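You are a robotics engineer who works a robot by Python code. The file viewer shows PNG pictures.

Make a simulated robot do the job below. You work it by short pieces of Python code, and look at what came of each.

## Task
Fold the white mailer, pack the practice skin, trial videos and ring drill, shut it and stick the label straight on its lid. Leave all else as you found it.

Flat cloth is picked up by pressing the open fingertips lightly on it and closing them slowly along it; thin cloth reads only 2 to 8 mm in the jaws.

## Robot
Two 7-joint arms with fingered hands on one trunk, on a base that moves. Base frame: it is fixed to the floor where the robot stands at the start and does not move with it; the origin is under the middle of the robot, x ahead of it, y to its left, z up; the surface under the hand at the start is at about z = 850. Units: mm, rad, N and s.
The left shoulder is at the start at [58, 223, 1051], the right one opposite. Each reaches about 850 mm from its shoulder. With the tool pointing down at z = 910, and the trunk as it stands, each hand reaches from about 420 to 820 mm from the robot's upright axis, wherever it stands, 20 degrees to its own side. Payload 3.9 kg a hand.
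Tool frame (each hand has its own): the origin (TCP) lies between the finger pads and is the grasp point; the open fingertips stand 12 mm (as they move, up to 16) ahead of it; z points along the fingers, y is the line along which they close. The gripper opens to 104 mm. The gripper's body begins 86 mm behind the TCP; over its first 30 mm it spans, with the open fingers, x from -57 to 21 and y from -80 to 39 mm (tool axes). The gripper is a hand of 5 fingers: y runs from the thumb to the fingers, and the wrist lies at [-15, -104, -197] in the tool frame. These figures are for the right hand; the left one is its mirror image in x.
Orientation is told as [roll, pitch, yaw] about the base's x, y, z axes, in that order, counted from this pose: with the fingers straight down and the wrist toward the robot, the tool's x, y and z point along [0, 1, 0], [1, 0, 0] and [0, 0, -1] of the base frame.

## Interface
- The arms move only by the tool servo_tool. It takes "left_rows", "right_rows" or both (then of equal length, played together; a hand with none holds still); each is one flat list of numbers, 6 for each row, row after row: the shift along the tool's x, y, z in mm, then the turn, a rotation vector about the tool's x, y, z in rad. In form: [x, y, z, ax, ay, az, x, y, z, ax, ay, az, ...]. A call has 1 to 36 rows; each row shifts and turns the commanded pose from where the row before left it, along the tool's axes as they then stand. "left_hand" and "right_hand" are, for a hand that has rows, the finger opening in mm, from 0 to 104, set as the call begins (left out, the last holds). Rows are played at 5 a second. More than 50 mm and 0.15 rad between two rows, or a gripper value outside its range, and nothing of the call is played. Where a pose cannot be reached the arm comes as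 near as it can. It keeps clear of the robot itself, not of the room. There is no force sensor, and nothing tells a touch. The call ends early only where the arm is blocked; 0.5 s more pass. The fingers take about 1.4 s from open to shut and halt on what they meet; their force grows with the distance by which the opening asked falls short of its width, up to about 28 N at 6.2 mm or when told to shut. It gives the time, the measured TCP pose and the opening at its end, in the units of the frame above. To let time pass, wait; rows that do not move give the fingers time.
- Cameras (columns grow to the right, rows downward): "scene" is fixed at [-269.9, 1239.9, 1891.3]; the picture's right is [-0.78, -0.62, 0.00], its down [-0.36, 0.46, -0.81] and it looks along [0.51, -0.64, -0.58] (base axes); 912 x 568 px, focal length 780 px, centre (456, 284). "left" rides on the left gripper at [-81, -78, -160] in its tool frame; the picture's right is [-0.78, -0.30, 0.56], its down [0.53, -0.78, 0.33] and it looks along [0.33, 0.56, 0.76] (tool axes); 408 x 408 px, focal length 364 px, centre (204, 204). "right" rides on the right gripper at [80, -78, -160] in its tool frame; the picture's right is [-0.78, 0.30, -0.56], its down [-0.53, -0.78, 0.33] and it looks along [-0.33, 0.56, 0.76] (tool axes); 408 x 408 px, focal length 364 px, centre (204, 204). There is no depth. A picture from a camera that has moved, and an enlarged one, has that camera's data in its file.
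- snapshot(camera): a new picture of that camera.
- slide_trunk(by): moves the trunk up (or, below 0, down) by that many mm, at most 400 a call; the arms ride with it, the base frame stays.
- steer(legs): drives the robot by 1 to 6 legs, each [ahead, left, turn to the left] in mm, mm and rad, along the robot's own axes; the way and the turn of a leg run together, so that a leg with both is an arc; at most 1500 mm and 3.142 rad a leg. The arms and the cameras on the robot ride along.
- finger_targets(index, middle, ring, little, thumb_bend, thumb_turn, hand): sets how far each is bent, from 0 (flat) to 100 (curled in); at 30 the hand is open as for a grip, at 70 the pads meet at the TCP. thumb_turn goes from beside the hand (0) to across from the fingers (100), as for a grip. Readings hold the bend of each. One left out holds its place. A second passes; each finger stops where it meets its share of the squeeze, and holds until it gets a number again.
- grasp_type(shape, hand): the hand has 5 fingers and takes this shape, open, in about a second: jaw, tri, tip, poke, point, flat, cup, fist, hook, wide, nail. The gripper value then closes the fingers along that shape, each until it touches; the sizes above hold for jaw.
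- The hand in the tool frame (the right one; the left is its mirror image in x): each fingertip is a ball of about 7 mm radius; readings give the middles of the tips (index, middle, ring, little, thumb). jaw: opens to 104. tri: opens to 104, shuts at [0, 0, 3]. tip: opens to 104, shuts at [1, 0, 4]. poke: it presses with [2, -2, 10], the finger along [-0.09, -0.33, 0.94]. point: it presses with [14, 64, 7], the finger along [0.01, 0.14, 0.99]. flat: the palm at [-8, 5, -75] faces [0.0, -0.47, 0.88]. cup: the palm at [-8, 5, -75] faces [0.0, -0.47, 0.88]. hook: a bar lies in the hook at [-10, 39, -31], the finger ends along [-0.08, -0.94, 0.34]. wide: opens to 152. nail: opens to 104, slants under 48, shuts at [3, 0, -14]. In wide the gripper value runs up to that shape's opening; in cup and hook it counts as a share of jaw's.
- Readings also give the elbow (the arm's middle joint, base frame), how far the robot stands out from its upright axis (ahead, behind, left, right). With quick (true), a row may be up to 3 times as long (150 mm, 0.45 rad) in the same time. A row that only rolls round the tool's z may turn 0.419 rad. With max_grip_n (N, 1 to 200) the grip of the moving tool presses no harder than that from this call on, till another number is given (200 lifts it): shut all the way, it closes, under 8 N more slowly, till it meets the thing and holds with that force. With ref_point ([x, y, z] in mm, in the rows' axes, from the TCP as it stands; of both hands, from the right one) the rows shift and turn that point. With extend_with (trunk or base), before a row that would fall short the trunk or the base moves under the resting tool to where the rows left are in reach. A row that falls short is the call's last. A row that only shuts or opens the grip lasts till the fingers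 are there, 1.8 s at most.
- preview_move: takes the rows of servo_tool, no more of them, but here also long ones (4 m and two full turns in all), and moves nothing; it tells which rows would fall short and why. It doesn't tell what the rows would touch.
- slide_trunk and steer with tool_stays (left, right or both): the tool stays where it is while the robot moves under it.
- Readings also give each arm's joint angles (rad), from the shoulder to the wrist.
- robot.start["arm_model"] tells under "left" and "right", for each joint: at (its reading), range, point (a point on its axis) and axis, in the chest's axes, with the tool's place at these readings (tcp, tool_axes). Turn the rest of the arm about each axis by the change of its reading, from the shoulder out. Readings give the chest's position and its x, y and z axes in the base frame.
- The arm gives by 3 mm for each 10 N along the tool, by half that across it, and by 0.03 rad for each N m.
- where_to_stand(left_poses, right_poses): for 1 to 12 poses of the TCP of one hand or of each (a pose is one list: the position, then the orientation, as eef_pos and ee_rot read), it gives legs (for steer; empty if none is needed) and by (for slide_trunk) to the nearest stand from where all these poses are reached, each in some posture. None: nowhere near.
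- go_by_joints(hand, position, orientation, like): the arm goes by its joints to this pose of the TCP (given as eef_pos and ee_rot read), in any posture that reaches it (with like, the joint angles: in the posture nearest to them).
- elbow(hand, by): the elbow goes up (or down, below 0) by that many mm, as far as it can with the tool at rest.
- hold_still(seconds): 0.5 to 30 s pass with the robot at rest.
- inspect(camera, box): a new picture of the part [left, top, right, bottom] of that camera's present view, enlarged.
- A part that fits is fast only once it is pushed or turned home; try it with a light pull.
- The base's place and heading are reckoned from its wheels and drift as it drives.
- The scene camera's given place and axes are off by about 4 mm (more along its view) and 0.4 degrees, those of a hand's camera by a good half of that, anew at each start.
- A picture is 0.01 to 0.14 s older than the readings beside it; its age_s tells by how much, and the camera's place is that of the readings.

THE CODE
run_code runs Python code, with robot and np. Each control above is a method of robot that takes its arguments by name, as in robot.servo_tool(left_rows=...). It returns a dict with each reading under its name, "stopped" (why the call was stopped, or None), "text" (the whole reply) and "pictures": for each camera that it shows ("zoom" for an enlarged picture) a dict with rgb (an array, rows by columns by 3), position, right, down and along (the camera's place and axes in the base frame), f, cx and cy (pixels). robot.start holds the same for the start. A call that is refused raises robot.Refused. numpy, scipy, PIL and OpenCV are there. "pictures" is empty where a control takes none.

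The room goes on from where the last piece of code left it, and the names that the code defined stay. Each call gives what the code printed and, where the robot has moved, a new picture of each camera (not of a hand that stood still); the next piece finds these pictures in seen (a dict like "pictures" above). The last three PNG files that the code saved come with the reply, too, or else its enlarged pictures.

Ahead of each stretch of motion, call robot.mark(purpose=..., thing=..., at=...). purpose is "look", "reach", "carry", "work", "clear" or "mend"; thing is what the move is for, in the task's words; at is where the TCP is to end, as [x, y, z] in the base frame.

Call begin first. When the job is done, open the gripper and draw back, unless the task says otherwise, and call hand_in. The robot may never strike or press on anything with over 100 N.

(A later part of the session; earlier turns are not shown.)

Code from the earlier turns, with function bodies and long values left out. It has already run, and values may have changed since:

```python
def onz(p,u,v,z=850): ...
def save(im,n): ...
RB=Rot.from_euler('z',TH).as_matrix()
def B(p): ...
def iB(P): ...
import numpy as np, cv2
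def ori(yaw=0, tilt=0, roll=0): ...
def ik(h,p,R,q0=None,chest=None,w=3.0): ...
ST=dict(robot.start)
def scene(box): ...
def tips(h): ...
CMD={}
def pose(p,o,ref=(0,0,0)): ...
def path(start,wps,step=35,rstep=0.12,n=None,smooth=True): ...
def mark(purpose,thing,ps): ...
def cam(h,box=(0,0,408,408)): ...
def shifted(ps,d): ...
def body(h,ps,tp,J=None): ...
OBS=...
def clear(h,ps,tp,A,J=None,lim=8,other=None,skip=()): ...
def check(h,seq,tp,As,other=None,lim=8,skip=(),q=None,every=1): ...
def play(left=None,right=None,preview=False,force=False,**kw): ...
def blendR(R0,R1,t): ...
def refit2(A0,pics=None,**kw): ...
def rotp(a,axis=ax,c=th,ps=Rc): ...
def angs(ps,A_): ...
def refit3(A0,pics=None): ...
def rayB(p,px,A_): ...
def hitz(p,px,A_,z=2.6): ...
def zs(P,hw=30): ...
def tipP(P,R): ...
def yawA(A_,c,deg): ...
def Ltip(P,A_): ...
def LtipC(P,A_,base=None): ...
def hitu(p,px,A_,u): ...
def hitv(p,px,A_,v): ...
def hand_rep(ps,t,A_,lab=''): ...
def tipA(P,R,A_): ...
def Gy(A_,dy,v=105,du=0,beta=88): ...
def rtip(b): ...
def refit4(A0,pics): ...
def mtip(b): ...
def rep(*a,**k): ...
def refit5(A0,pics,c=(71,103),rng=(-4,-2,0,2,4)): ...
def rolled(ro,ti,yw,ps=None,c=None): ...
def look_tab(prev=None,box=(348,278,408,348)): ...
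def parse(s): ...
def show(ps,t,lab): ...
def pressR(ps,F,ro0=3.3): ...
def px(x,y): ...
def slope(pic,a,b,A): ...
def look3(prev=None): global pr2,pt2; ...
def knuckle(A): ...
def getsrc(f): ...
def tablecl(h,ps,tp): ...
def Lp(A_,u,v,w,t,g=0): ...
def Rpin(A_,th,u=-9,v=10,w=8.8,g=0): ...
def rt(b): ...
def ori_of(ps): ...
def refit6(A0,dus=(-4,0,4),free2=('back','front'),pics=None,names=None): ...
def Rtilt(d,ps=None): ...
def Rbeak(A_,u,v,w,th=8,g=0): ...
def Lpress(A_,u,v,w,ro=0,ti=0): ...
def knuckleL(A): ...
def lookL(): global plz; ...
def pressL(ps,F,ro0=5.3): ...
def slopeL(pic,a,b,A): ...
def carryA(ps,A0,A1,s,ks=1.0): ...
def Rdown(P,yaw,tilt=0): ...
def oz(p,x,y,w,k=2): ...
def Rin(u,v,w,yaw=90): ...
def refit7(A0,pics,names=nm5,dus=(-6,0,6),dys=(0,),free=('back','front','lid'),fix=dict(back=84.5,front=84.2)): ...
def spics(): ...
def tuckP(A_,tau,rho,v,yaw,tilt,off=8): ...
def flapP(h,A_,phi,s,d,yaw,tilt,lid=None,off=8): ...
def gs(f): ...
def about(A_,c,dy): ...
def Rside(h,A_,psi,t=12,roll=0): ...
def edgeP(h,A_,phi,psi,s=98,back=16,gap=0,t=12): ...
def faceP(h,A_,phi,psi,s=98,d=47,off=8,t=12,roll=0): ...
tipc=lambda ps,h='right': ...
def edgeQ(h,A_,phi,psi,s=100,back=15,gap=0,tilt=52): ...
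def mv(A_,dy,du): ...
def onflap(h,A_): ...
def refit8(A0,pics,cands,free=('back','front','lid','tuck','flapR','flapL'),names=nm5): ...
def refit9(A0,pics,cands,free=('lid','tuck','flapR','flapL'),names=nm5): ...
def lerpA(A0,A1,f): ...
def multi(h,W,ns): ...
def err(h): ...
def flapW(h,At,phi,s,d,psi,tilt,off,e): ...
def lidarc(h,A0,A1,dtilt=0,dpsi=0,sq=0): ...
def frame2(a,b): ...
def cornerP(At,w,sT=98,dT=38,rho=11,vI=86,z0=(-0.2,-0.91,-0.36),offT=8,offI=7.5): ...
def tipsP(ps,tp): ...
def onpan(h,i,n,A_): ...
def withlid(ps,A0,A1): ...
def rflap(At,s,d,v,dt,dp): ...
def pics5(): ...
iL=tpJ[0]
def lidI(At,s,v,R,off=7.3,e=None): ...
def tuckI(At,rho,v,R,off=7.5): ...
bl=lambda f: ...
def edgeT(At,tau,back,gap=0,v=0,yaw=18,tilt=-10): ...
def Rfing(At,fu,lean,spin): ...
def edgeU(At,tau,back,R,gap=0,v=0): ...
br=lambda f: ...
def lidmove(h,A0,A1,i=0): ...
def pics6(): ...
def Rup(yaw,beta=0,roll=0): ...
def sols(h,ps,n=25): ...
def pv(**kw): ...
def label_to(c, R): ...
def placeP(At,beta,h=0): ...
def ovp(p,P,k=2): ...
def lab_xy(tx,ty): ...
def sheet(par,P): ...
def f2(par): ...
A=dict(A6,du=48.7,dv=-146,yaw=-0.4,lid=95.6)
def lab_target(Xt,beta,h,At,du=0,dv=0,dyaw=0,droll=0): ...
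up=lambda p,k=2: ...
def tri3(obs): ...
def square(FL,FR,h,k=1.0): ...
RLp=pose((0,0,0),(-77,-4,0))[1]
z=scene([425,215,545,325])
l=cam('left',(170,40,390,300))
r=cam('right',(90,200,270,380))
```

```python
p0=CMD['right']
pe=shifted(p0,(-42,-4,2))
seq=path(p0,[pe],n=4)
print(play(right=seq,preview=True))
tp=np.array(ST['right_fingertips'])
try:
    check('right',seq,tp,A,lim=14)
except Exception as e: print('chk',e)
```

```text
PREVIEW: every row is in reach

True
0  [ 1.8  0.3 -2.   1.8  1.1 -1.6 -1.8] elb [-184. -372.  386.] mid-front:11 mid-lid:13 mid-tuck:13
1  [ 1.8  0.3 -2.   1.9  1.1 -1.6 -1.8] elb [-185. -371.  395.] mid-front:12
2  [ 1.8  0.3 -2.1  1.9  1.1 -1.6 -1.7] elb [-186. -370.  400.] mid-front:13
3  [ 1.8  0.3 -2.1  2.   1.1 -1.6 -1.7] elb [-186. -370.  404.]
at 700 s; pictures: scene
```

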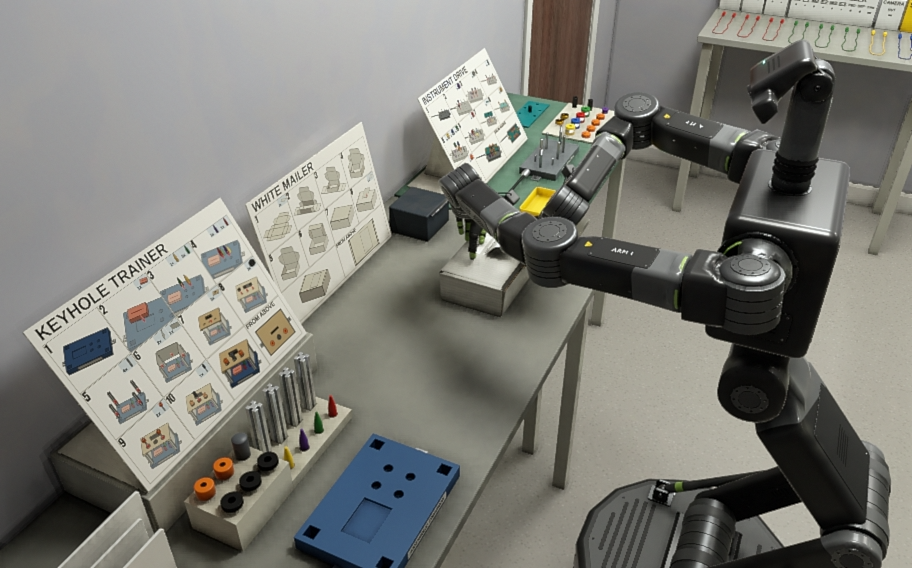

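```python
mark('clear','label',pe)
r=play(right=seq)
print(tips('right').round(1)); print(tips('left').round(1))
z=scene([425,215,545,325]); save(z['rgb'],'a.png')
l=cam('left'); r=cam('right')
save(l['rgb'],'b.png'); save(r['rgb'],'c.png')
```

```text
NOTE ["right joints allow a turn about the tool's z of: [3.665, -1.396]"]
t 701.6
left [  84.6 -140.5   87.2] jaw 55.6  err [-0.8  1.2  1.7] [-0.1 -0.1 -0.2] q [ 1.48 -0.06 -1.43  0.6  -1.36  1.12  2.35] elb [-176.  117.  303.]
right [ -32.6 -190.4  115.2] fingers 48.8  err [ 1.4  1.3 -0.7] [0.  0.  0.3] q [ 1.63  0.39 -1.84  1.97  0.98 -1.78 -1.81] elb [-187. -392.  344.]
[[ -39.  -210.5   95.2]
 [ -30.8 -185.9  104.5]
 [ -93.  -160.3  131.8]
 [ -99.6 -148.4  129.3]
 [ -16.  -168.1  138.5]]
[[  86.1 -175.8   80.4]
 [ 103.1 -171.4   80.7]
 [ 118.8 -167.8   84. ]
 [ 134.9 -167.9   97.4]
 [  76.2 -105.1   86.7]]
at 702 s; pictures: scene, right, a.png, b.png, c.png
```

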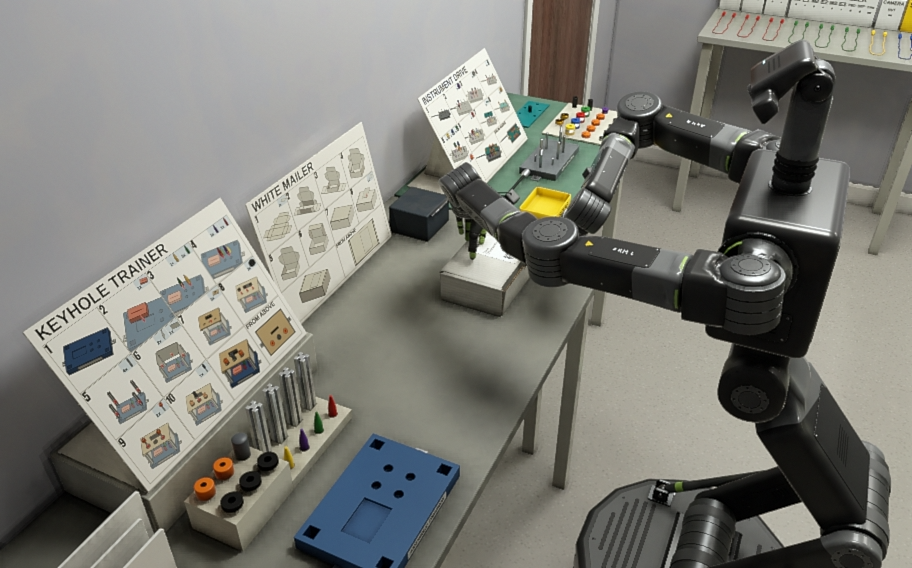

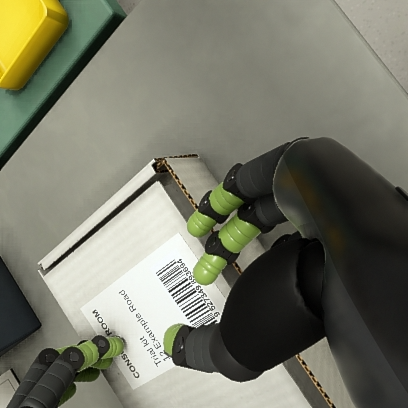

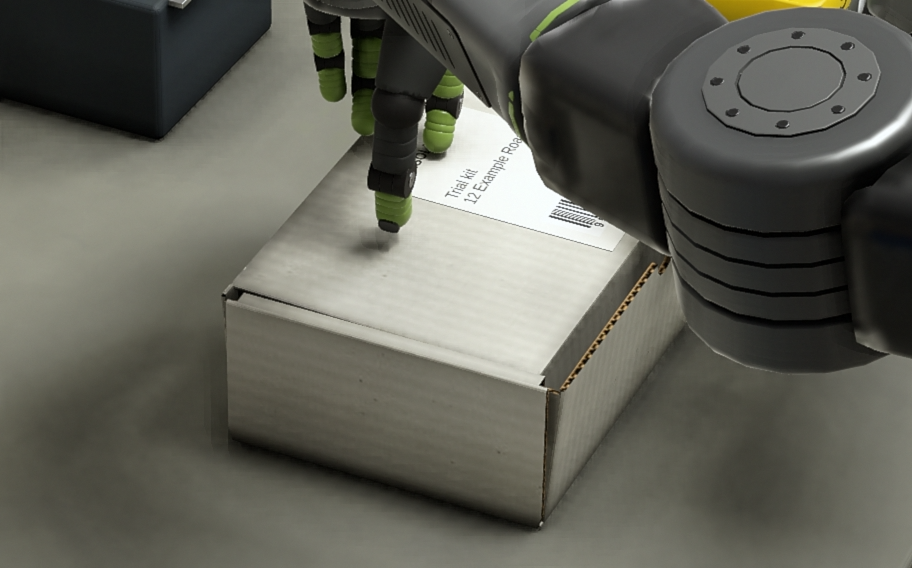

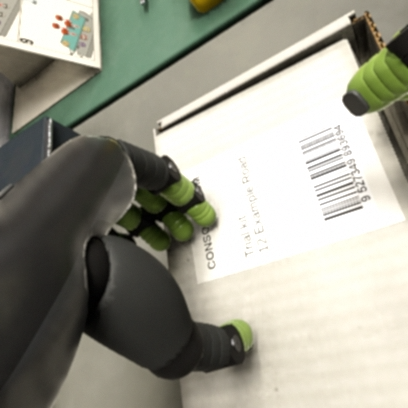

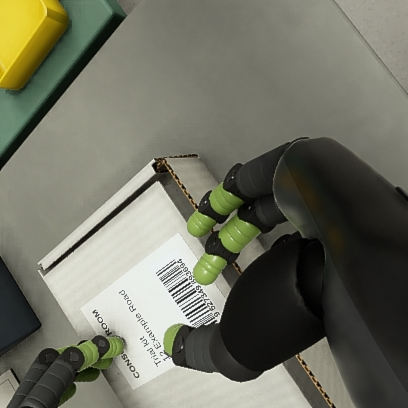

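```python
l=cam('left',(170,90,408,328)); r=cam('right',(20,140,270,390)); z=scene([470,225,530,285])
def up2(p,k=2.4):
    import cv2
    return cv2.resize(p['rgb'],None,fx=k,fy=k,interpolation=cv2.INTER_CUBIC)
save(up2(l),'b.png'); save(up2(r),'c.png'); save(z['rgb'],'a.png')
LZ,RZ,SZ=l,r,z
```

```text
at 702 s; pictures: b.png, c.png, a.png
```

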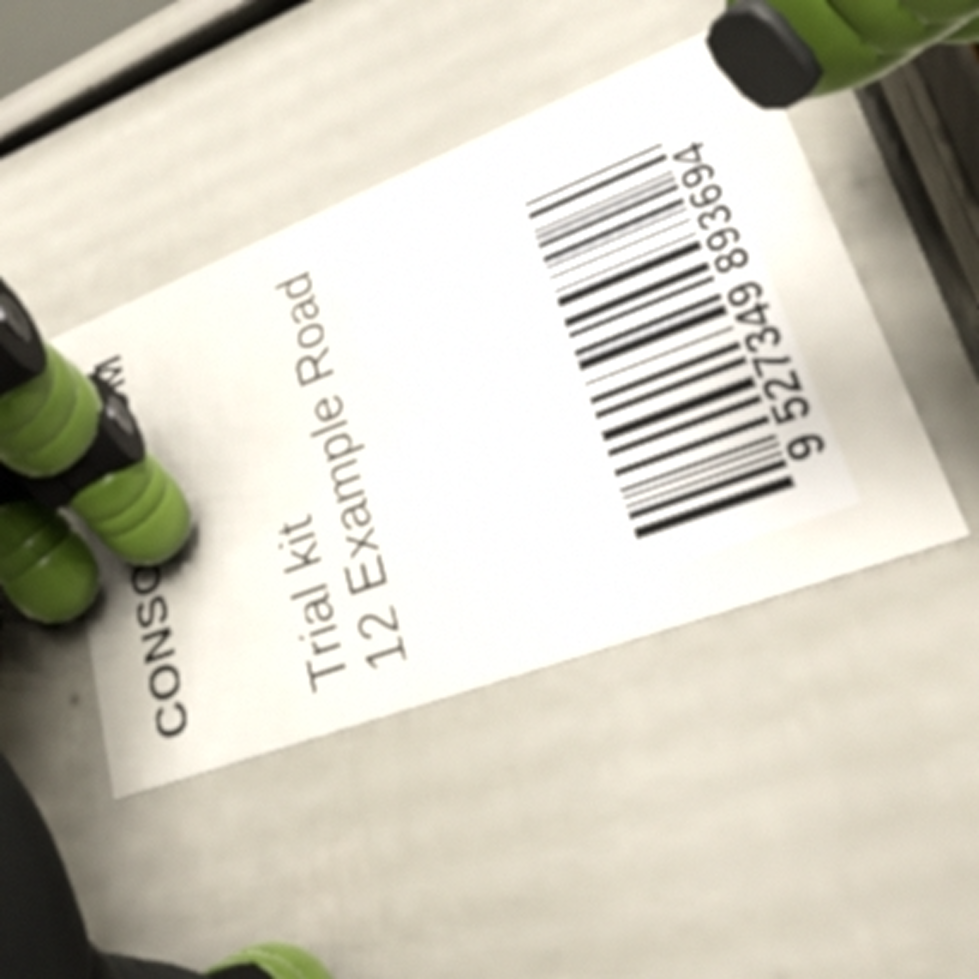

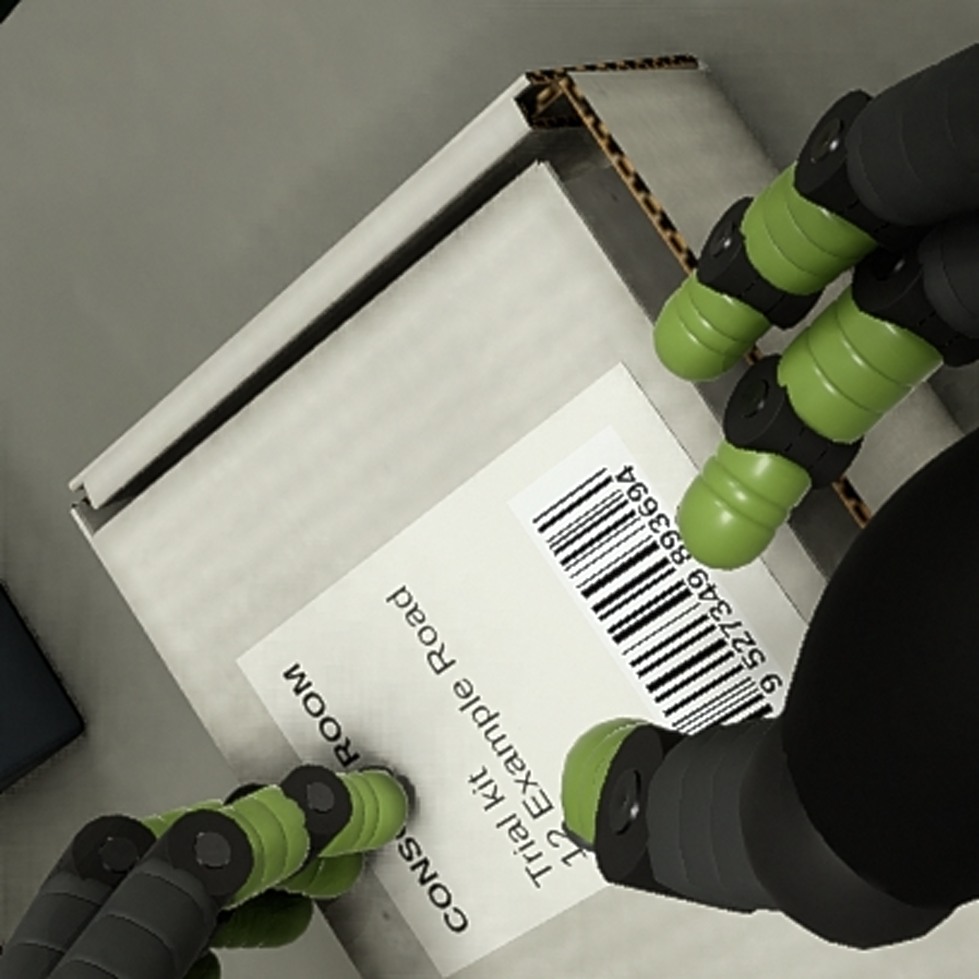

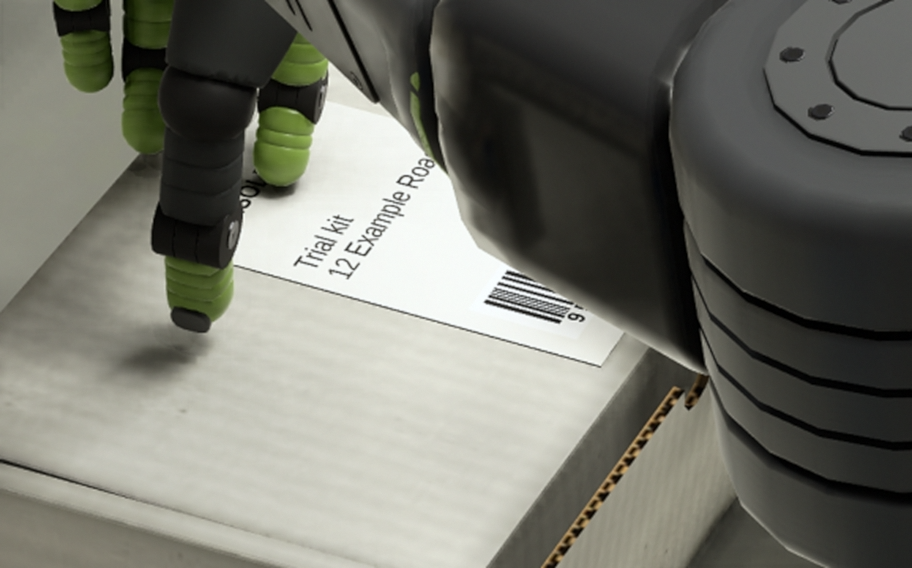

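```python
def W(p,x,y,w,k=2.4): return iB(onz(p,(x+0.5)/k-0.5,(y+0.5)/k-0.5,850+w))
w0=74.0
c={'lab_fr':(236,660),'lab_nr':(622,363),'lab_fl':(444,977),'lid_fr':(543,162),'lid_br':(95,538),'lid_f2':(800,595),'lid_b2':(235,775)}
P={k:W(RZ,*v,w0) for k,v in c.items()}
for k,v in P.items(): print(k,v.round(1))
ang=lambda a,b: np.degrees(np.arctan2((b-a)[1],(b-a)[0]))
print('label right edge',ang(P['lab_nr'],P['lab_fr']),np.linalg.norm(P['lab_nr']-P['lab_fr']))
print('lid right edge',ang(P['lid_fr'],P['lid_br']))
print('label far edge',ang(P['lab_fr'],P['lab_fl'])-90,np.linalg.norm(P['lab_fl']-P['lab_fr']))
print('lid front edge',ang(P['lid_fr'],P['lid_f2'])-90,'back',ang(P['lid_br'],P['lid_b2'])-90)
a=W(LZ,114,798,w0);b=W(LZ,970,535,w0);print(a.round(1),b.round(1),ang(b,a),np.linalg.norm(a-b))
print(tri3([(SZ,(601,366)),(LZ,(970/2.4,535/2.4))]))
save(RZ['rgb'],'c.png')
```

```text
lab_fr [ 103.  -216.5   74. ]
lab_nr [ -11.5 -217.7   74. ]
lab_fl [ 101.4 -141.8   74. ]
lid_fr [ -20.8 -252.8   74. ]
lid_br [ 118.7 -254.8   74. ]
lid_f2 [ -14.6 -169.5   74. ]
lid_b2 [ 121.  -197.5   74. ]
label right edge 0.6084604426283411 114.42437650483993
lid right edge -0.8209596370856196
label far edge 1.211833215667724 74.73101705934327
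lid front edge -4.276075755096798 back -2.313059479805375
[ 100.8 -140.1   74. ] [ -11.1 -140.6   74. ] 0.2450763834169543 111.90104706396431
(array([  -9.6, -141.1,   68.7]), [[8.0, -0.1], [-5.2, 4.6]])
at 702 s; pictures: c.png
```

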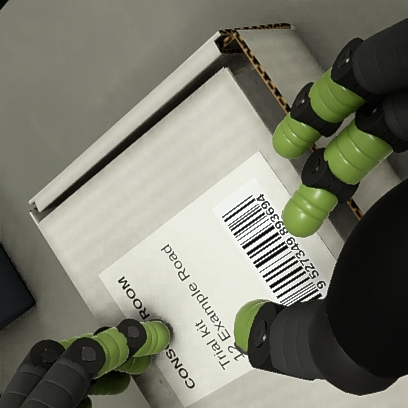

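```python
print(getsrc('ori')); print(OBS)
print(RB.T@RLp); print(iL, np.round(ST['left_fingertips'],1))
print(iB(CMD['left'][0]), RB.T@CMD['left'][1])
print(iB(CMD['right'][0]), RB.T@CMD['right'][1])
try: print(gs('tipsP'))
except Exception as e: print(e)
try: print(gs('multi'))
except Exception as e: print(e)
try: print(gs('_play'))
except Exception as e: print(e)
try: print(gs('grip'))
except Exception as e: print(e)
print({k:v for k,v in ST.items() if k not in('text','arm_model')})
save(RZ['rgb'],'c.png')
```

```text
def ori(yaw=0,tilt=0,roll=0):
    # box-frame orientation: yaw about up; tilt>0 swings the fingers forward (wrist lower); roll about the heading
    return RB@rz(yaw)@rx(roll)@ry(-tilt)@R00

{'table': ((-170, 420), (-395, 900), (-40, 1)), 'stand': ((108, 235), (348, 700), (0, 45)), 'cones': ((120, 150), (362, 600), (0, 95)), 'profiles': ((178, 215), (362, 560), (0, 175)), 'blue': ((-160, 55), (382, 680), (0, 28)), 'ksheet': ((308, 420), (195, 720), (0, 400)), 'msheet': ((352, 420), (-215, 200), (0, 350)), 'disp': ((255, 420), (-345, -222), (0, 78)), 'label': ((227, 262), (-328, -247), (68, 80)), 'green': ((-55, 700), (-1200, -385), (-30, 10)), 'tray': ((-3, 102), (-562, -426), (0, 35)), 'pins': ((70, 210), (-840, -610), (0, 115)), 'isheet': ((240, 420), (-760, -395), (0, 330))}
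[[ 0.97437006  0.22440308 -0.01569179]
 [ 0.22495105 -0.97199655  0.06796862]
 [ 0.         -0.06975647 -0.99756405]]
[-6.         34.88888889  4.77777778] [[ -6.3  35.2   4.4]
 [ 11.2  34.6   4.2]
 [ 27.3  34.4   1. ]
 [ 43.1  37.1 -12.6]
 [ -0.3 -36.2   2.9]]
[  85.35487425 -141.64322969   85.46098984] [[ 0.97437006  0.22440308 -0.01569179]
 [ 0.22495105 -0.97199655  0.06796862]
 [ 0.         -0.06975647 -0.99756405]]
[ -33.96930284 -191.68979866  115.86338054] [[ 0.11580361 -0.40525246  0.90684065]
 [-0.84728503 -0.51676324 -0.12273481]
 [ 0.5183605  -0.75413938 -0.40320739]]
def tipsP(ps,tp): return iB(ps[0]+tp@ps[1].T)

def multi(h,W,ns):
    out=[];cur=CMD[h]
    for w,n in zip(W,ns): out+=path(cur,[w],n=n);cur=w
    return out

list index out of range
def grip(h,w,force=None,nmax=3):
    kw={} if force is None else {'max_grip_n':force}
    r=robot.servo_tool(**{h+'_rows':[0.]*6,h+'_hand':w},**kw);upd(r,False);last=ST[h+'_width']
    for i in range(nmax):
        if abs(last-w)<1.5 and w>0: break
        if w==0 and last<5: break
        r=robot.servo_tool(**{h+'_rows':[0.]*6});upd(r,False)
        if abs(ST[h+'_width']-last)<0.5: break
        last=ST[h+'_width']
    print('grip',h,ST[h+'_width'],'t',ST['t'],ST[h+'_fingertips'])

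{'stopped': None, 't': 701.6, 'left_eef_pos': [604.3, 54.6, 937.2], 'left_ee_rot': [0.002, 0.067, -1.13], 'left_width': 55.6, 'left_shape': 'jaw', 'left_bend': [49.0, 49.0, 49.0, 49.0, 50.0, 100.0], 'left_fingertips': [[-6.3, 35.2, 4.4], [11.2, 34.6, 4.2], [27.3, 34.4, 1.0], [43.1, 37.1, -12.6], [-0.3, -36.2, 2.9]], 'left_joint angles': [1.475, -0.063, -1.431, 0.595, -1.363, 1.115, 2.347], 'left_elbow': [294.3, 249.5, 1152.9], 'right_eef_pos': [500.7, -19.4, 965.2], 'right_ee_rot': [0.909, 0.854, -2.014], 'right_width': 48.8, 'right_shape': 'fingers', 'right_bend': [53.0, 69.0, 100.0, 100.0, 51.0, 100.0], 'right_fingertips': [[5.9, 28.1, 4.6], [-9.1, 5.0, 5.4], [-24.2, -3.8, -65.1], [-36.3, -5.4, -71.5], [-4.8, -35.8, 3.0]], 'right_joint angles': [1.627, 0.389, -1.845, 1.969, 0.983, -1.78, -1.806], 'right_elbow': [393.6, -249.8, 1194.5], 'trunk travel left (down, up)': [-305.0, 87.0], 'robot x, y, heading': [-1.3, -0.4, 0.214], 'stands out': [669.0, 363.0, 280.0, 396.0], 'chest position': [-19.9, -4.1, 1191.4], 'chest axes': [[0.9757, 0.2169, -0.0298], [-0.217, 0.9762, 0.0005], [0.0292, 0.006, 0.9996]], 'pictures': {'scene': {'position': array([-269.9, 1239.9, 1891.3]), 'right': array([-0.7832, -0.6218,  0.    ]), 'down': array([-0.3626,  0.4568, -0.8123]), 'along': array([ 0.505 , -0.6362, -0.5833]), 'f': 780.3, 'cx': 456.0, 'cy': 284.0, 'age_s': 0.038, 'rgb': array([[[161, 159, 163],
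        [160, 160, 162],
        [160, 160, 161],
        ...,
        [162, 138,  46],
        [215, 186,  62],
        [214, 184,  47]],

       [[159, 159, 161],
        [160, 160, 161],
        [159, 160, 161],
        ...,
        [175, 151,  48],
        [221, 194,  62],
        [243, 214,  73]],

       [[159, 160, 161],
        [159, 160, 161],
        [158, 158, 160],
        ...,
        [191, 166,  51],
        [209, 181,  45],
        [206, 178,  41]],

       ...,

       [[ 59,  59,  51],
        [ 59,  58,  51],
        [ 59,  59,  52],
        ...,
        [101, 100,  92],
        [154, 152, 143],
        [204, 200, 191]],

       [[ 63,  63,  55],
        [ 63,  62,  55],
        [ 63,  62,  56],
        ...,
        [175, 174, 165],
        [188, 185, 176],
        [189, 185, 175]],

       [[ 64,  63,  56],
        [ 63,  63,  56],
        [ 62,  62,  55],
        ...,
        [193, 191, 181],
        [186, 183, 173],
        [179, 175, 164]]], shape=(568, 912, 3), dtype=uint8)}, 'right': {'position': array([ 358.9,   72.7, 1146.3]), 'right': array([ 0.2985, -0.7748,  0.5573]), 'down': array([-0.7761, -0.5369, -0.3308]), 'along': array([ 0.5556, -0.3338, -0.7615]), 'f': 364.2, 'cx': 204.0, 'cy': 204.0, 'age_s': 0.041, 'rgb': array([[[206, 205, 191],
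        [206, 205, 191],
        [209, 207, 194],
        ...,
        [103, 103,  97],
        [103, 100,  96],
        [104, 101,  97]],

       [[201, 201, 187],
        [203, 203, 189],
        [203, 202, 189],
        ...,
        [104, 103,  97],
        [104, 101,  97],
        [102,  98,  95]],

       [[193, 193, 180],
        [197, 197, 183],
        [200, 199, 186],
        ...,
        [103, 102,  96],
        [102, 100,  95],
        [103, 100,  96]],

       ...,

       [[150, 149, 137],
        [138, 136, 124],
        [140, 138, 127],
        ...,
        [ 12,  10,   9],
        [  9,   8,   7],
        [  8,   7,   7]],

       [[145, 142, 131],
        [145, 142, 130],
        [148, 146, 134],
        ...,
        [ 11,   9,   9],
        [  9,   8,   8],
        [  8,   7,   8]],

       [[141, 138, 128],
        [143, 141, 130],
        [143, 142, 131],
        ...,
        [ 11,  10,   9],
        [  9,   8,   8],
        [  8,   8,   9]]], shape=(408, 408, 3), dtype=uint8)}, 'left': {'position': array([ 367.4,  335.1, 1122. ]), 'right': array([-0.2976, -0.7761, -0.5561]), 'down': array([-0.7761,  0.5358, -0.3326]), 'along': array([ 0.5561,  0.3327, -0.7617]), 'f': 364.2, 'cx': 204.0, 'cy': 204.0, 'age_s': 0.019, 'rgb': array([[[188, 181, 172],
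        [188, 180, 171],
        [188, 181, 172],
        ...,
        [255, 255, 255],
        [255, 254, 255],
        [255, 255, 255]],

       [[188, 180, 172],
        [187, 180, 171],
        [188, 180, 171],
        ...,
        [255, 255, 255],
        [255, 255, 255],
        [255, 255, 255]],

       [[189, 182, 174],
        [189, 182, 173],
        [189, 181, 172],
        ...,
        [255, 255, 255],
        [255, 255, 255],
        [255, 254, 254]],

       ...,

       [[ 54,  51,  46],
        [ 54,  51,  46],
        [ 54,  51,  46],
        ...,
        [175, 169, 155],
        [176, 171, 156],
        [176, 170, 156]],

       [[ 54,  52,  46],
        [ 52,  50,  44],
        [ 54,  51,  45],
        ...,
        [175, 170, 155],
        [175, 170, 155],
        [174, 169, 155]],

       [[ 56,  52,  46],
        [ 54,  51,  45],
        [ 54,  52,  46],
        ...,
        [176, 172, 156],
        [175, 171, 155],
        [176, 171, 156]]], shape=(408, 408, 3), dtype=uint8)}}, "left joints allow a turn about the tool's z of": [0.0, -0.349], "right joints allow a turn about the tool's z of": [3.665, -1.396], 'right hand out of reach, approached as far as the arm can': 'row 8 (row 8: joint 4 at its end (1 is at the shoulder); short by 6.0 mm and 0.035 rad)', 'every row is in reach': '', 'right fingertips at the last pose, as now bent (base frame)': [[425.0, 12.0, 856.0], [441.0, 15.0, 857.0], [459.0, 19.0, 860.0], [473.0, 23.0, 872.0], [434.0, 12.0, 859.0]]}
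at 702 s; pictures: c.png
```

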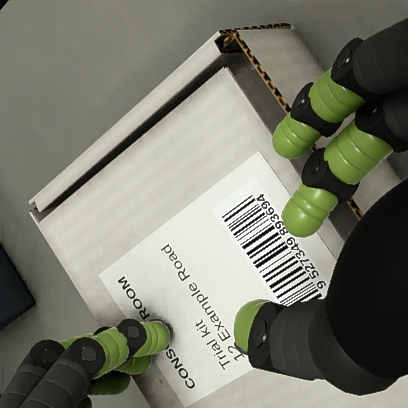

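```python
print(np.abs(ori(-77,-4,0)-RLp).max())
RD=ori(-77,1.5,0); print((RB.T@RD).round(3))
tp36=np.array(ST['left_fingertips']).copy(); tp36[:4,1]-=9.7; tp36[4,1]+=9.7
for u in (90,50,8):
    ps=pose((u,-180,84.2),RD); print(u,tipsP(ps,tp36).round(1).tolist())
    q,e,J=ik('left',ps[0],ps[1],np.array(ST['left_joint angles'])); print(q.round(2),e)
# right retreat
p0=CMD['right']
Rr=blendR(p0[1],ori(35,20,0),0.35) if True else p0[1]
pr=pose((-75,-325,195),Rr)
sR=path(p0,[shifted(p0,(-18,-22,24)),pr],n=7)
lup=pose((86,-150,97),RLp)
l1=shifted(CMD['left'],(0,0,12))
l2=pose((90,-178,97),RD)
sL=[shifted(CMD['left'],(0,0,5)),l1]+path(l1,[l2],n=5)
print(play(left=sL,right=sR,preview=True))
tpR=np.array(ST['right_fingertips'])
oth=[body('left',s,np.array(ST['left_fingertips']),ik('left',s[0],s[1],np.array(ST['left_joint angles']))[2]) for s in sL]
qR=check('right',sR,tpR,A,other=oth,lim=15,q=np.array(ST['right_joint angles']))
print(robot.start['arm_model']['right'] if False else '')
save(RZ['rgb'],'c.png')
```

```text
0.0
[[ 0.974  0.225  0.006]
 [ 0.225 -0.974 -0.026]
 [ 0.     0.026 -1.   ]]
90 [[89.6, -206.4, 80.5], [106.5, -201.8, 80.7], [122.2, -197.9, 83.8], [138.1, -196.7, 97.5], [83.8, -154.3, 80.6]]
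[ 1.47 -0.19 -1.44  0.38 -1.23  1.05  2.21] 0.19215656158556868
50 [[49.6, -206.4, 80.5], [66.5, -201.8, 80.7], [82.2, -197.9, 83.8], [98.1, -196.7, 97.5], [43.8, -154.3, 80.6]]
[ 1.48  0.01 -1.56  0.86 -1.28  0.92  2.5 ] 0.027408805040093905
8 [[7.6, -206.4, 80.5], [24.5, -201.8, 80.7], [40.2, -197.9, 83.8], [56.1, -196.7, 97.5], [1.8, -154.3, 80.6]]
[ 1.6   0.11 -1.79  1.15 -1.19  0.74  2.68] 0.05364404666349244
PREVIEW: right hand would fall short: row 7 (row 7: joint 4 at its end (1 is at the shoulder); short by 4.0 mm and 0.087 rad; the last pose is in reach with the trunk moved by 50.0 mm; with extend_with the robot looks for a place from which the rows are in reach)

False
0  [ 1.9  0.4 -2.1  2.1  1.1 -1.6 -1.7] elb [-203. -402.  425.] 
1  [ 2.   0.5 -2.1  2.2  1.1 -1.6 -1.8] elb [-217. -424.  440.] 
2  [ 2.   0.6 -2.2  2.3  0.9 -1.7 -2. ] elb [-234. -454.  440.] 
3  [ 2.   0.7 -2.2  2.4  0.8 -1.7 -2.2] elb [-255. -488.  430.] 
4  [ 2.   0.8 -2.2  2.5  0.6 -1.7 -2.5] elb [-281. -522.  413.] 
5 IKERR 4 [ 1.9  1.  -2.2  2.5  0.5 -1.7 -2.7] elb [-309. -550.  396.] 
6 IKERR 11 [ 1.9  1.1 -2.2  2.5  0.3 -1.6 -2.9] elb [-335. -569.  385.]
at 702 s; pictures: scene, c.png
```

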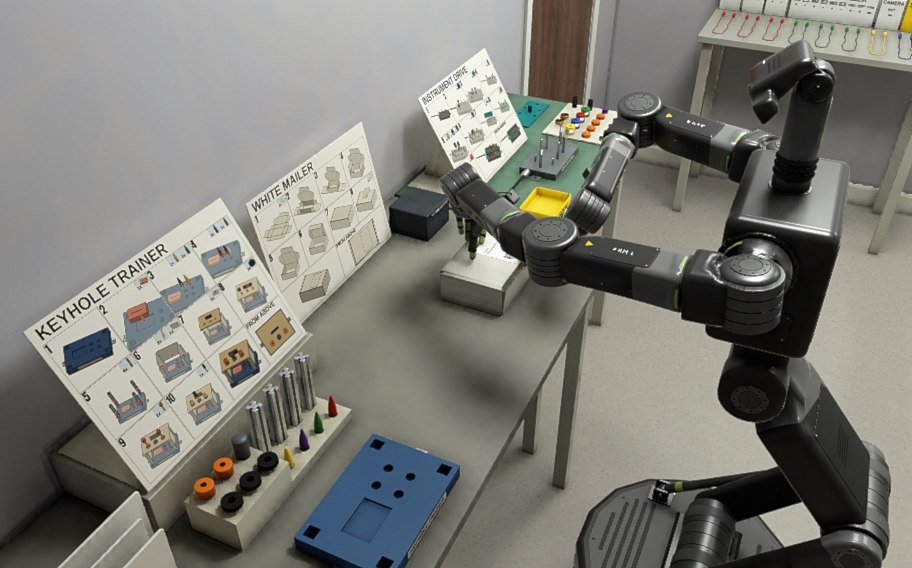

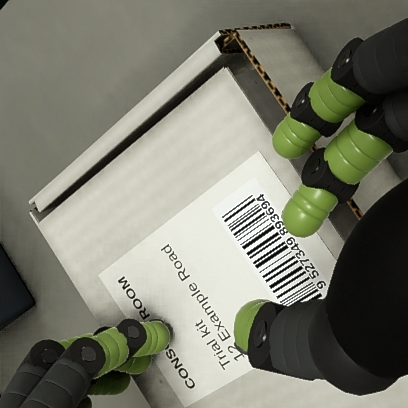

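```python
p0=CMD['right']
qL0=np.array(ST['left_joint angles'])
dab=[pose((u,-180,84.2),RD) for u in (88,49,8)]
oD=[body('left',s,tp36,ik('left',s[0],s[1],qL0)[2]) for s in dab]
for P_,f in [((-15,-345,195),0.3),((-5,-350,200),0.5),((0,-360,205),0.0),((10,-350,200),0.35)]:
    Rr=blendR(p0[1],ori(35,0,0),f)
    pr=pose(P_,Rr)
    sR=path(p0,[(B((-40,-215,140)),blendR(p0[1],Rr,0.15)),pr],n=7)
    print(P_,f,play(right=sR,preview=True))
    q=check('right',sR,tpR,A,lim=15,q=np.array(ST['right_joint angles']),every=3)
    J=ik('right',pr[0],pr[1],q)[2]
    print([clear('right',pr,tpR,A,J,60,o) for o in oD])
save(RZ['rgb'],'c.png')
```

```text
PREVIEW: every row is in reach

(-15, -345, 195) 0.3 True
0  [ 1.9  0.4 -2.   2.   1.2 -1.6 -1.6] elb [-198. -396.  416.] 
3  [ 2.   0.6 -2.   2.   1.4 -1.6 -1.5] elb [-235. -459.  435.] 
6  [ 2.   0.8 -1.9  1.8  1.5 -1.5 -1.5] elb [-265. -504.  419.] 
[[], [], []]
PREVIEW: every row is in reach

(-5, -350, 200) 0.5 True
0  [ 1.9  0.4 -2.   2.   1.2 -1.6 -1.6] elb [-198. -396.  415.] 
3  [ 2.   0.6 -1.9  1.9  1.5 -1.5 -1.3] elb [-237. -464.  430.] 
6  [ 1.9  0.8 -1.8  1.6  1.6 -1.5 -1.2] elb [-268. -512.  406.] 
[[], [], []]
PREVIEW: every row is in reach

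(0, -360, 205) 0.0 True
0  [ 1.9  0.4 -2.   2.   1.1 -1.6 -1.7] elb [-197. -394.  415.] 
3  [ 2.   0.6 -2.   2.1  1.1 -1.6 -1.9] elb [-239. -464.  435.] 
6  [ 2.   0.9 -2.   2.1  1.1 -1.6 -2.2] elb [-286. -528.  411.] 
[[], [], []]
PREVIEW: every row is in reach

(10, -350, 200) 0.35 True
0  [ 1.9  0.4 -2.   2.   1.2 -1.6 -1.6] elb [-198. -396.  416.] 
3  [ 2.   0.6 -2.   2.   1.4 -1.6 -1.5] elb [-235. -459.  435.] 
6  [ 1.9  0.7 -1.8  1.7  1.5 -1.5 -1.5] elb [-257. -496.  416.] 
[[], [], []]
at 702 s; pictures: scene, c.png
```

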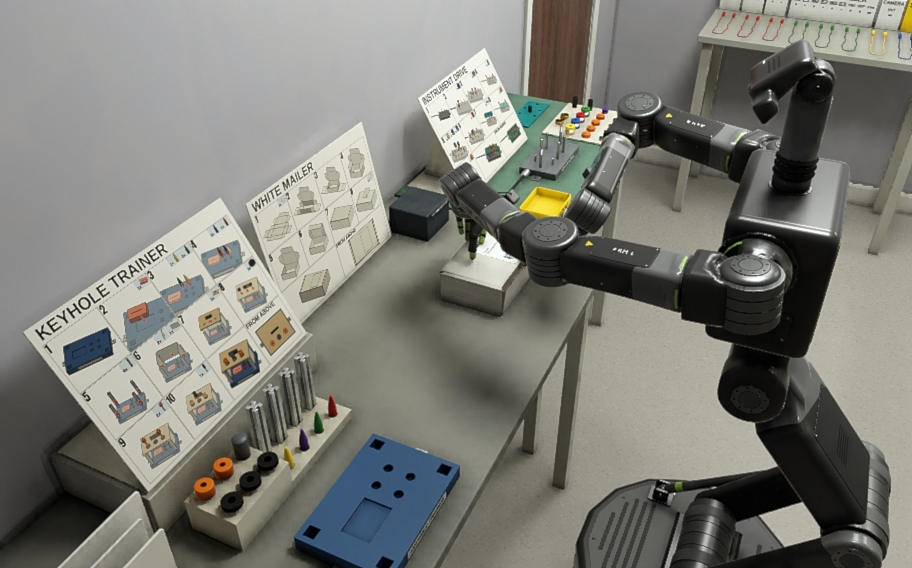

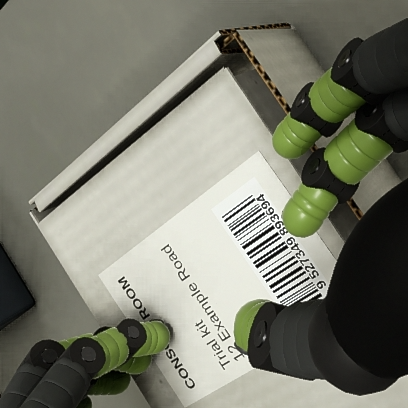

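```python
p0=CMD['right']
Rr=blendR(p0[1],ori(35,0,0),0.3); pr=pose((-15,-345,195),Rr)
sR=path(p0,[(B((-40,-215,140)),blendR(p0[1],Rr,0.15)),pr],n=7)
c0=CMD['left']
l1=shifted(c0,(0,0,7)); l2=shifted(c0,(0,-2,13))
hov=lambda u: pose((u,-180,95),RD)
dn=lambda u: pose((u,-180,81.4),RD)
sL1=[l1,l2,(B((85.5,-152,98)),blendR(RLp,RD,0.3))]
sL2=path(sL1[-1],[hov(86)],n=3)+[pose((86,-180,88),RD),pose((86,-180,84),RD),dn(86),dn(86)]
ok=play(left=sL1+sL2,right=sR,preview=True)
if ok:
    mark('clear','label',pr)
    play(left=sL1,right=sR[:3])
    mark('work','label',dn(86))
    play(left=sL2,right=sR[3:],left_hand=36,right_hand=104)
    print(tips('left').round(1))
z=scene([425,215,545,325]); save(z['rgb'],'a.png')
```

```text
PREVIEW: every row is in reach

NOTE ["left joints allow a turn about the tool's z of: [0.175, -0.349]", "right joints allow a turn about the tool's z of: [5.236, -1.745]"]
t 702.8
left [  83.5 -149.6   98.6] jaw 55.7  err [-2.   2.4  0.6] [ 0.1  0.1 -0. ] q [ 1.49 -0.06 -1.42  0.62 -1.36  1.11  2.37] elb [-175.  119.  307.]
right [ -39.7 -256.5  165.8] fingers 46.8  err [ 3.6  0.8 -1. ] [0.1 0.2 0.5] q [ 1.74  0.59 -1.75  2.02  1.2  -1.76 -1.62] elb [-218. -455.  380.]
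NOTE ["left joints allow a turn about the tool's z of: [0.0, -0.349]", "right joints allow a turn about the tool's z of: [5.061, -2.269]"]
t 704.9
left [  83.5 -179.1   84.9] jaw 35.7  err [-2.5  0.9  3.5] [ 0.3 -0.2 -0.2] q [ 1.45 -0.13 -1.4   0.54 -1.34  1.04  2.31] elb [-180.   98.  295.]
right [ -10.2 -343.8  194.3] tri 96.8  err [ 4.8  1.2 -0.7] [ 0.1 -0.1  0.4] q [ 1.75  0.8  -1.61  1.83  1.34 -1.69 -1.55] elb [-258. -508.  376.]
[[  83.7 -204.7   81.2]
 [  99.7 -201.2   81.6]
 [ 115.4 -197.4   85. ]
 [ 131.4 -196.8   97.3]
 [  78.1 -155.1   81. ]]
at 705 s; pictures: scene, right, left, a.png
```

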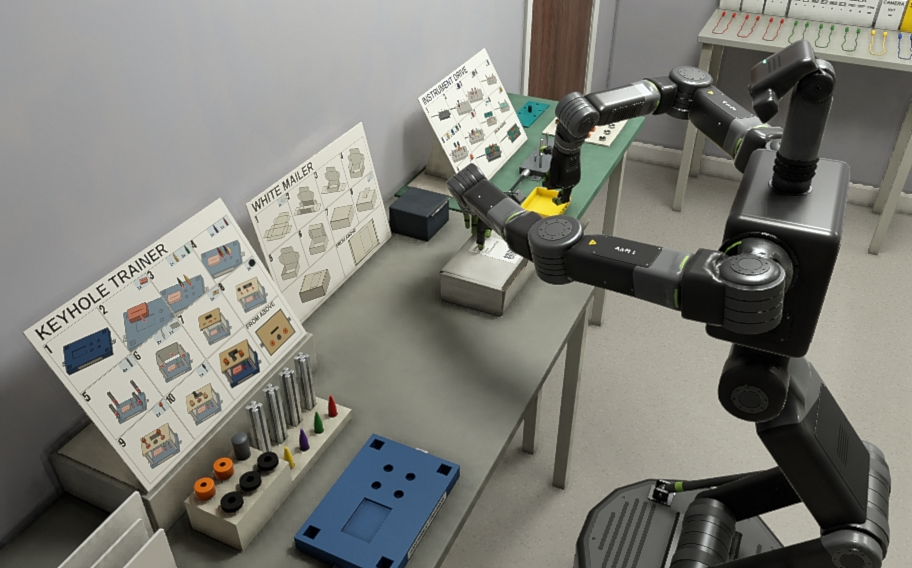

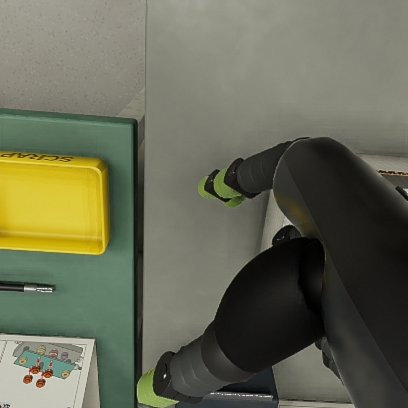

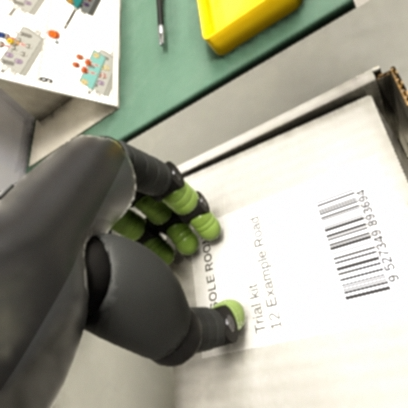

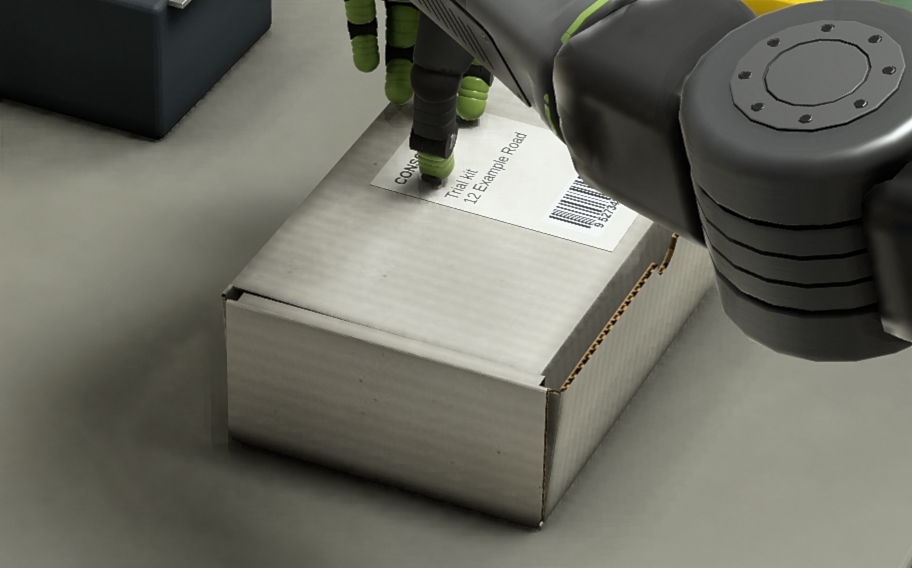

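```python
P_=lambda u,w: pose((u,-180,w),RD)
def step(u0,u1): return [P_(u0,89),P_(u0-5,95),P_(u1+5,95),P_(u1,89),P_(u1,84),dn(u1),dn(u1)]
s=step(86,49)+step(49,10)
mark('work','label',dn(10))
play(left=s)
print(tips('left').round(1))
z=scene([425,215,545,325]); save(z['rgb'],'a.png')
```

```text
NOTE ["left joints allow a turn about the tool's z of: [0.698, 0.0]"]
t 709.2
left [   7.4 -177.5   82.8] jaw 37.2  err [-2.6  2.5  1.4] [ 0.2 -0.1 -0.2] q [ 1.44  0.13 -1.52  1.17 -1.49  0.91  2.74] elb [-179.  184.  291.]
right [ -10.2 -343.7  194.4] tri 96.8  err [ 4.8  1.3 -0.6] [ 0.1 -0.1  0.5] q [ 1.75  0.8  -1.61  1.83  1.34 -1.69 -1.55] elb [-258. -508.  376.]
[[   7.6 -203.2   79.2]
 [  23.6 -199.6   79.5]
 [  39.2 -195.8   82.9]
 [  55.2 -195.3   95.2]
 [   1.7 -152.3   78.6]]
at 710 s; pictures: scene, left, a.png
```

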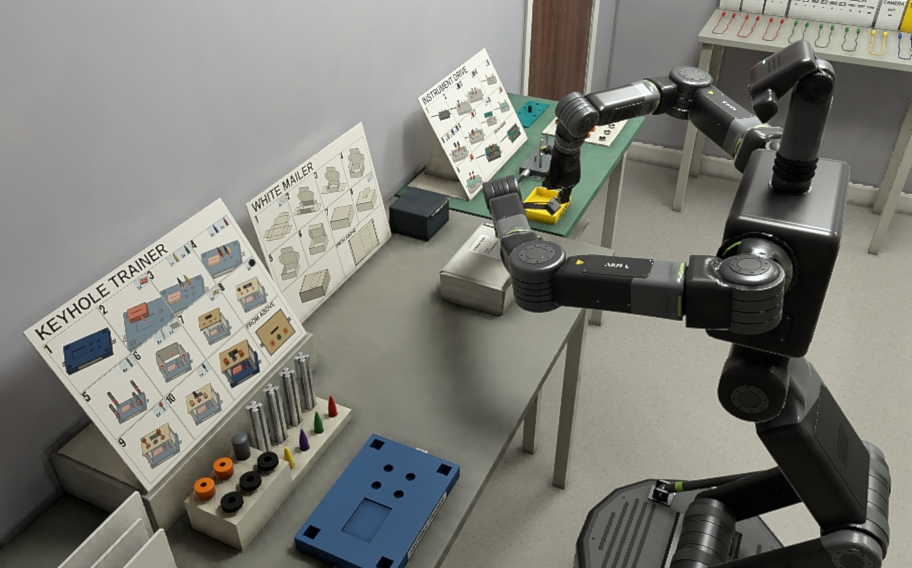

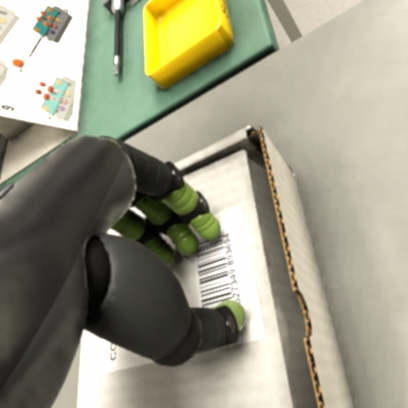

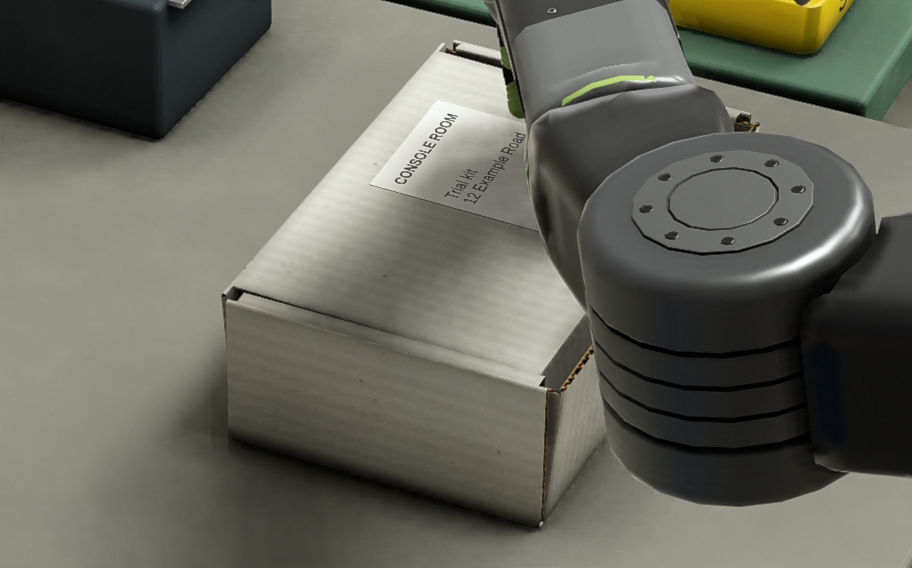

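```python
Cw=iB(np.array([-269.9,1239.9,1891.3]))
pts=[np.array(p,float) for p in [(-30,-40,75),(-30,-258,75),(123,-40,75),(123,-258,75),(-25,-40,0),(45,-150,75)]]
def segd(a,b,c,d):
    s=np.linspace(0,1,40)[:,None]; t=np.linspace(0,1,200)[:,None]
    return np.linalg.norm((a+(b-a)*s)[:,None]-(c+(d-c)*t)[None],axis=2).min()
q0=np.array(ST['left_joint angles'])
for P1,o in [((40,130,190),(-30,0,0)),((60,200,170),(-20,0,0)),((0,230,170),(-10,0,0)),((120,40,220),(-40,0,0)),((30,200,200),(0,20,0)),((-20,260,150),(0,0,0)),((100,150,150),(-10,20,0))]:
    ps=pose(P1,o); seq=path(CMD['left'],[pose((12,-160,130),RD),ps])
    q=q0
    for s in seq: q,e,J=ik('left',s[0],s[1],q)
    Jw=[iB(j) for j in J]; ch=[Jw[1],Jw[3],Jw[5],np.array(P1,float)]
    d=[round(min(segd(a,b,p,Cw) for a,b in zip(ch,ch[1:]))) for p in pts]
    print(P1,o,len(seq),round(e,1),q.round(1),Jw[3].round(),d,clear('left',ps,tp36,A,J,60))
z=scene([425,215,545,325]); save(z['rgb'],'a.png')
```

```text
(40, 130, 190) (-30, 0, 0) 11 22.6 [ 2.3  0.6 -2.5  1.5 -0.8  0.5  3. ] [-276.  333.  505.] [105, 27, 2, 13, 140, 57] []
(60, 200, 170) (-20, 0, 0) 12 32.4 [ 2.2  0.7 -2.5  1.4 -0.8  0.5  3. ] [-279.  359.  477.] [61, 13, 37, 31, 100, 13] []
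(0, 230, 170) (-10, 0, 0) 13 83.1 [ 2.3  0.9 -2.5  1.5 -0.9  0.6  3. ] [-325.  408.  460.] [15, 58, 4, 73, 54, 32] []
(120, 40, 220) (-40, 0, 0) 9 0.1 [ 2.1  0.4 -2.2  1.1 -0.8  0.7  2.9] [-214.  258.  469.] [133, 45, 85, 60, 171, 95] []
(30, 200, 200) (0, 20, 0) 13 128.9 [ 2.2  1.  -2.5  1.6 -0.9  0.2  3. ] [-335.  421.  445.] [10, 82, 27, 101, 29, 58] []
(-20, 260, 150) (0, 0, 0) 14 114.7 [ 2.2  1.  -2.5  1.5 -0.9  0.6  3. ] [-343.  429.  436.] [29, 98, 50, 119, 9, 76] []
(100, 150, 150) (-10, 20, 0) 12 75.1 [ 2.1  0.7 -2.5  1.4 -0.7  0.   3. ] [-258.  353.  445.] [29, 37, 8, 71, 70, 24] []
at 712 s; pictures: a.png
```

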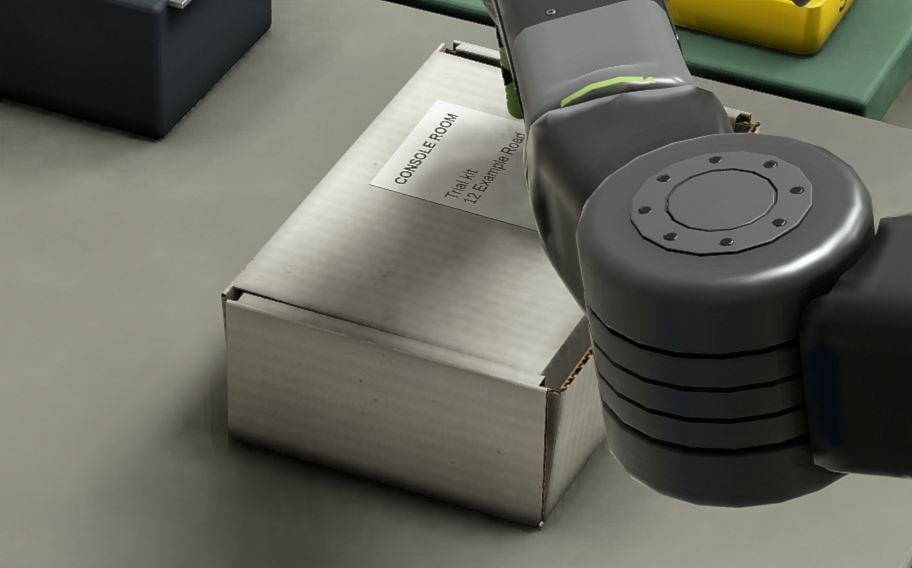

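```python
for P1,o in [((20,-110,250),(-77,0,0)),((20,-60,250),(-77,0,0)),((40,-60,260),(-72,-5,0)),((0,-100,270),(-80,-10,0)),((30,-20,260),(-75,-10,0))]:
    ps=pose(P1,o); seq=path(CMD['left'],[pose((10,-178,105),RD),ps])
    q=q0
    for s in seq: q,e,J=ik('left',s[0],s[1],q)
    Jw=[iB(j) for j in J]; ch=[Jw[1],Jw[3],Jw[5],np.array(P1,float)]
    d=[round(min(segd(a,b,p,Cw) for a,b in zip(ch,ch[1:]))) for p in pts]
    print(P1,o,len(seq),round(e,1),q.round(1),Jw[3].round(),d,clear('left',ps,tp36,A,J,60))
    play(left=seq,preview=True)
save(z['rgb'],'a.png')
```

```text
(20, -110, 250) (-77, 0, 0) 6 0.0 [ 2.   0.2 -1.9  1.2 -0.8  0.9  2.5] [-199.  213.  460.] [153, 61, 196, 68, 192, 121] []
PREVIEW: every row is in reach

(20, -60, 250) (-77, 0, 0) 7 0.0 [ 2.   0.4 -1.9  1.3 -0.8  1.   2.5] [-207.  255.  454.] [123, 34, 163, 38, 161, 96] []
PREVIEW: every row is in reach

(40, -60, 260) (-72, -5, 0) 7 0.0 [ 2.   0.3 -1.9  1.1 -0.8  1.1  2.6] [-202.  225.  462.] [147, 56, 164, 47, 186, 112] []
PREVIEW: every row is in reach

(0, -100, 270) (-80, -10, 0) 6 0.0 [ 2.   0.2 -1.9  1.1 -0.8  1.2  2.6] [-203.  192.  477.] [180, 86, 210, 83, 218, 130] []
PREVIEW: every row is in reach

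(30, -20, 260) (-75, -10, 0) 8 0.0 [ 2.   0.3 -1.9  1.1 -0.9  1.2  2.5] [-206.  244.  459.] [133, 44, 139, 28, 172, 92] []
PREVIEW: every row is in reach
at 717 s; pictures: scene, a.png
```

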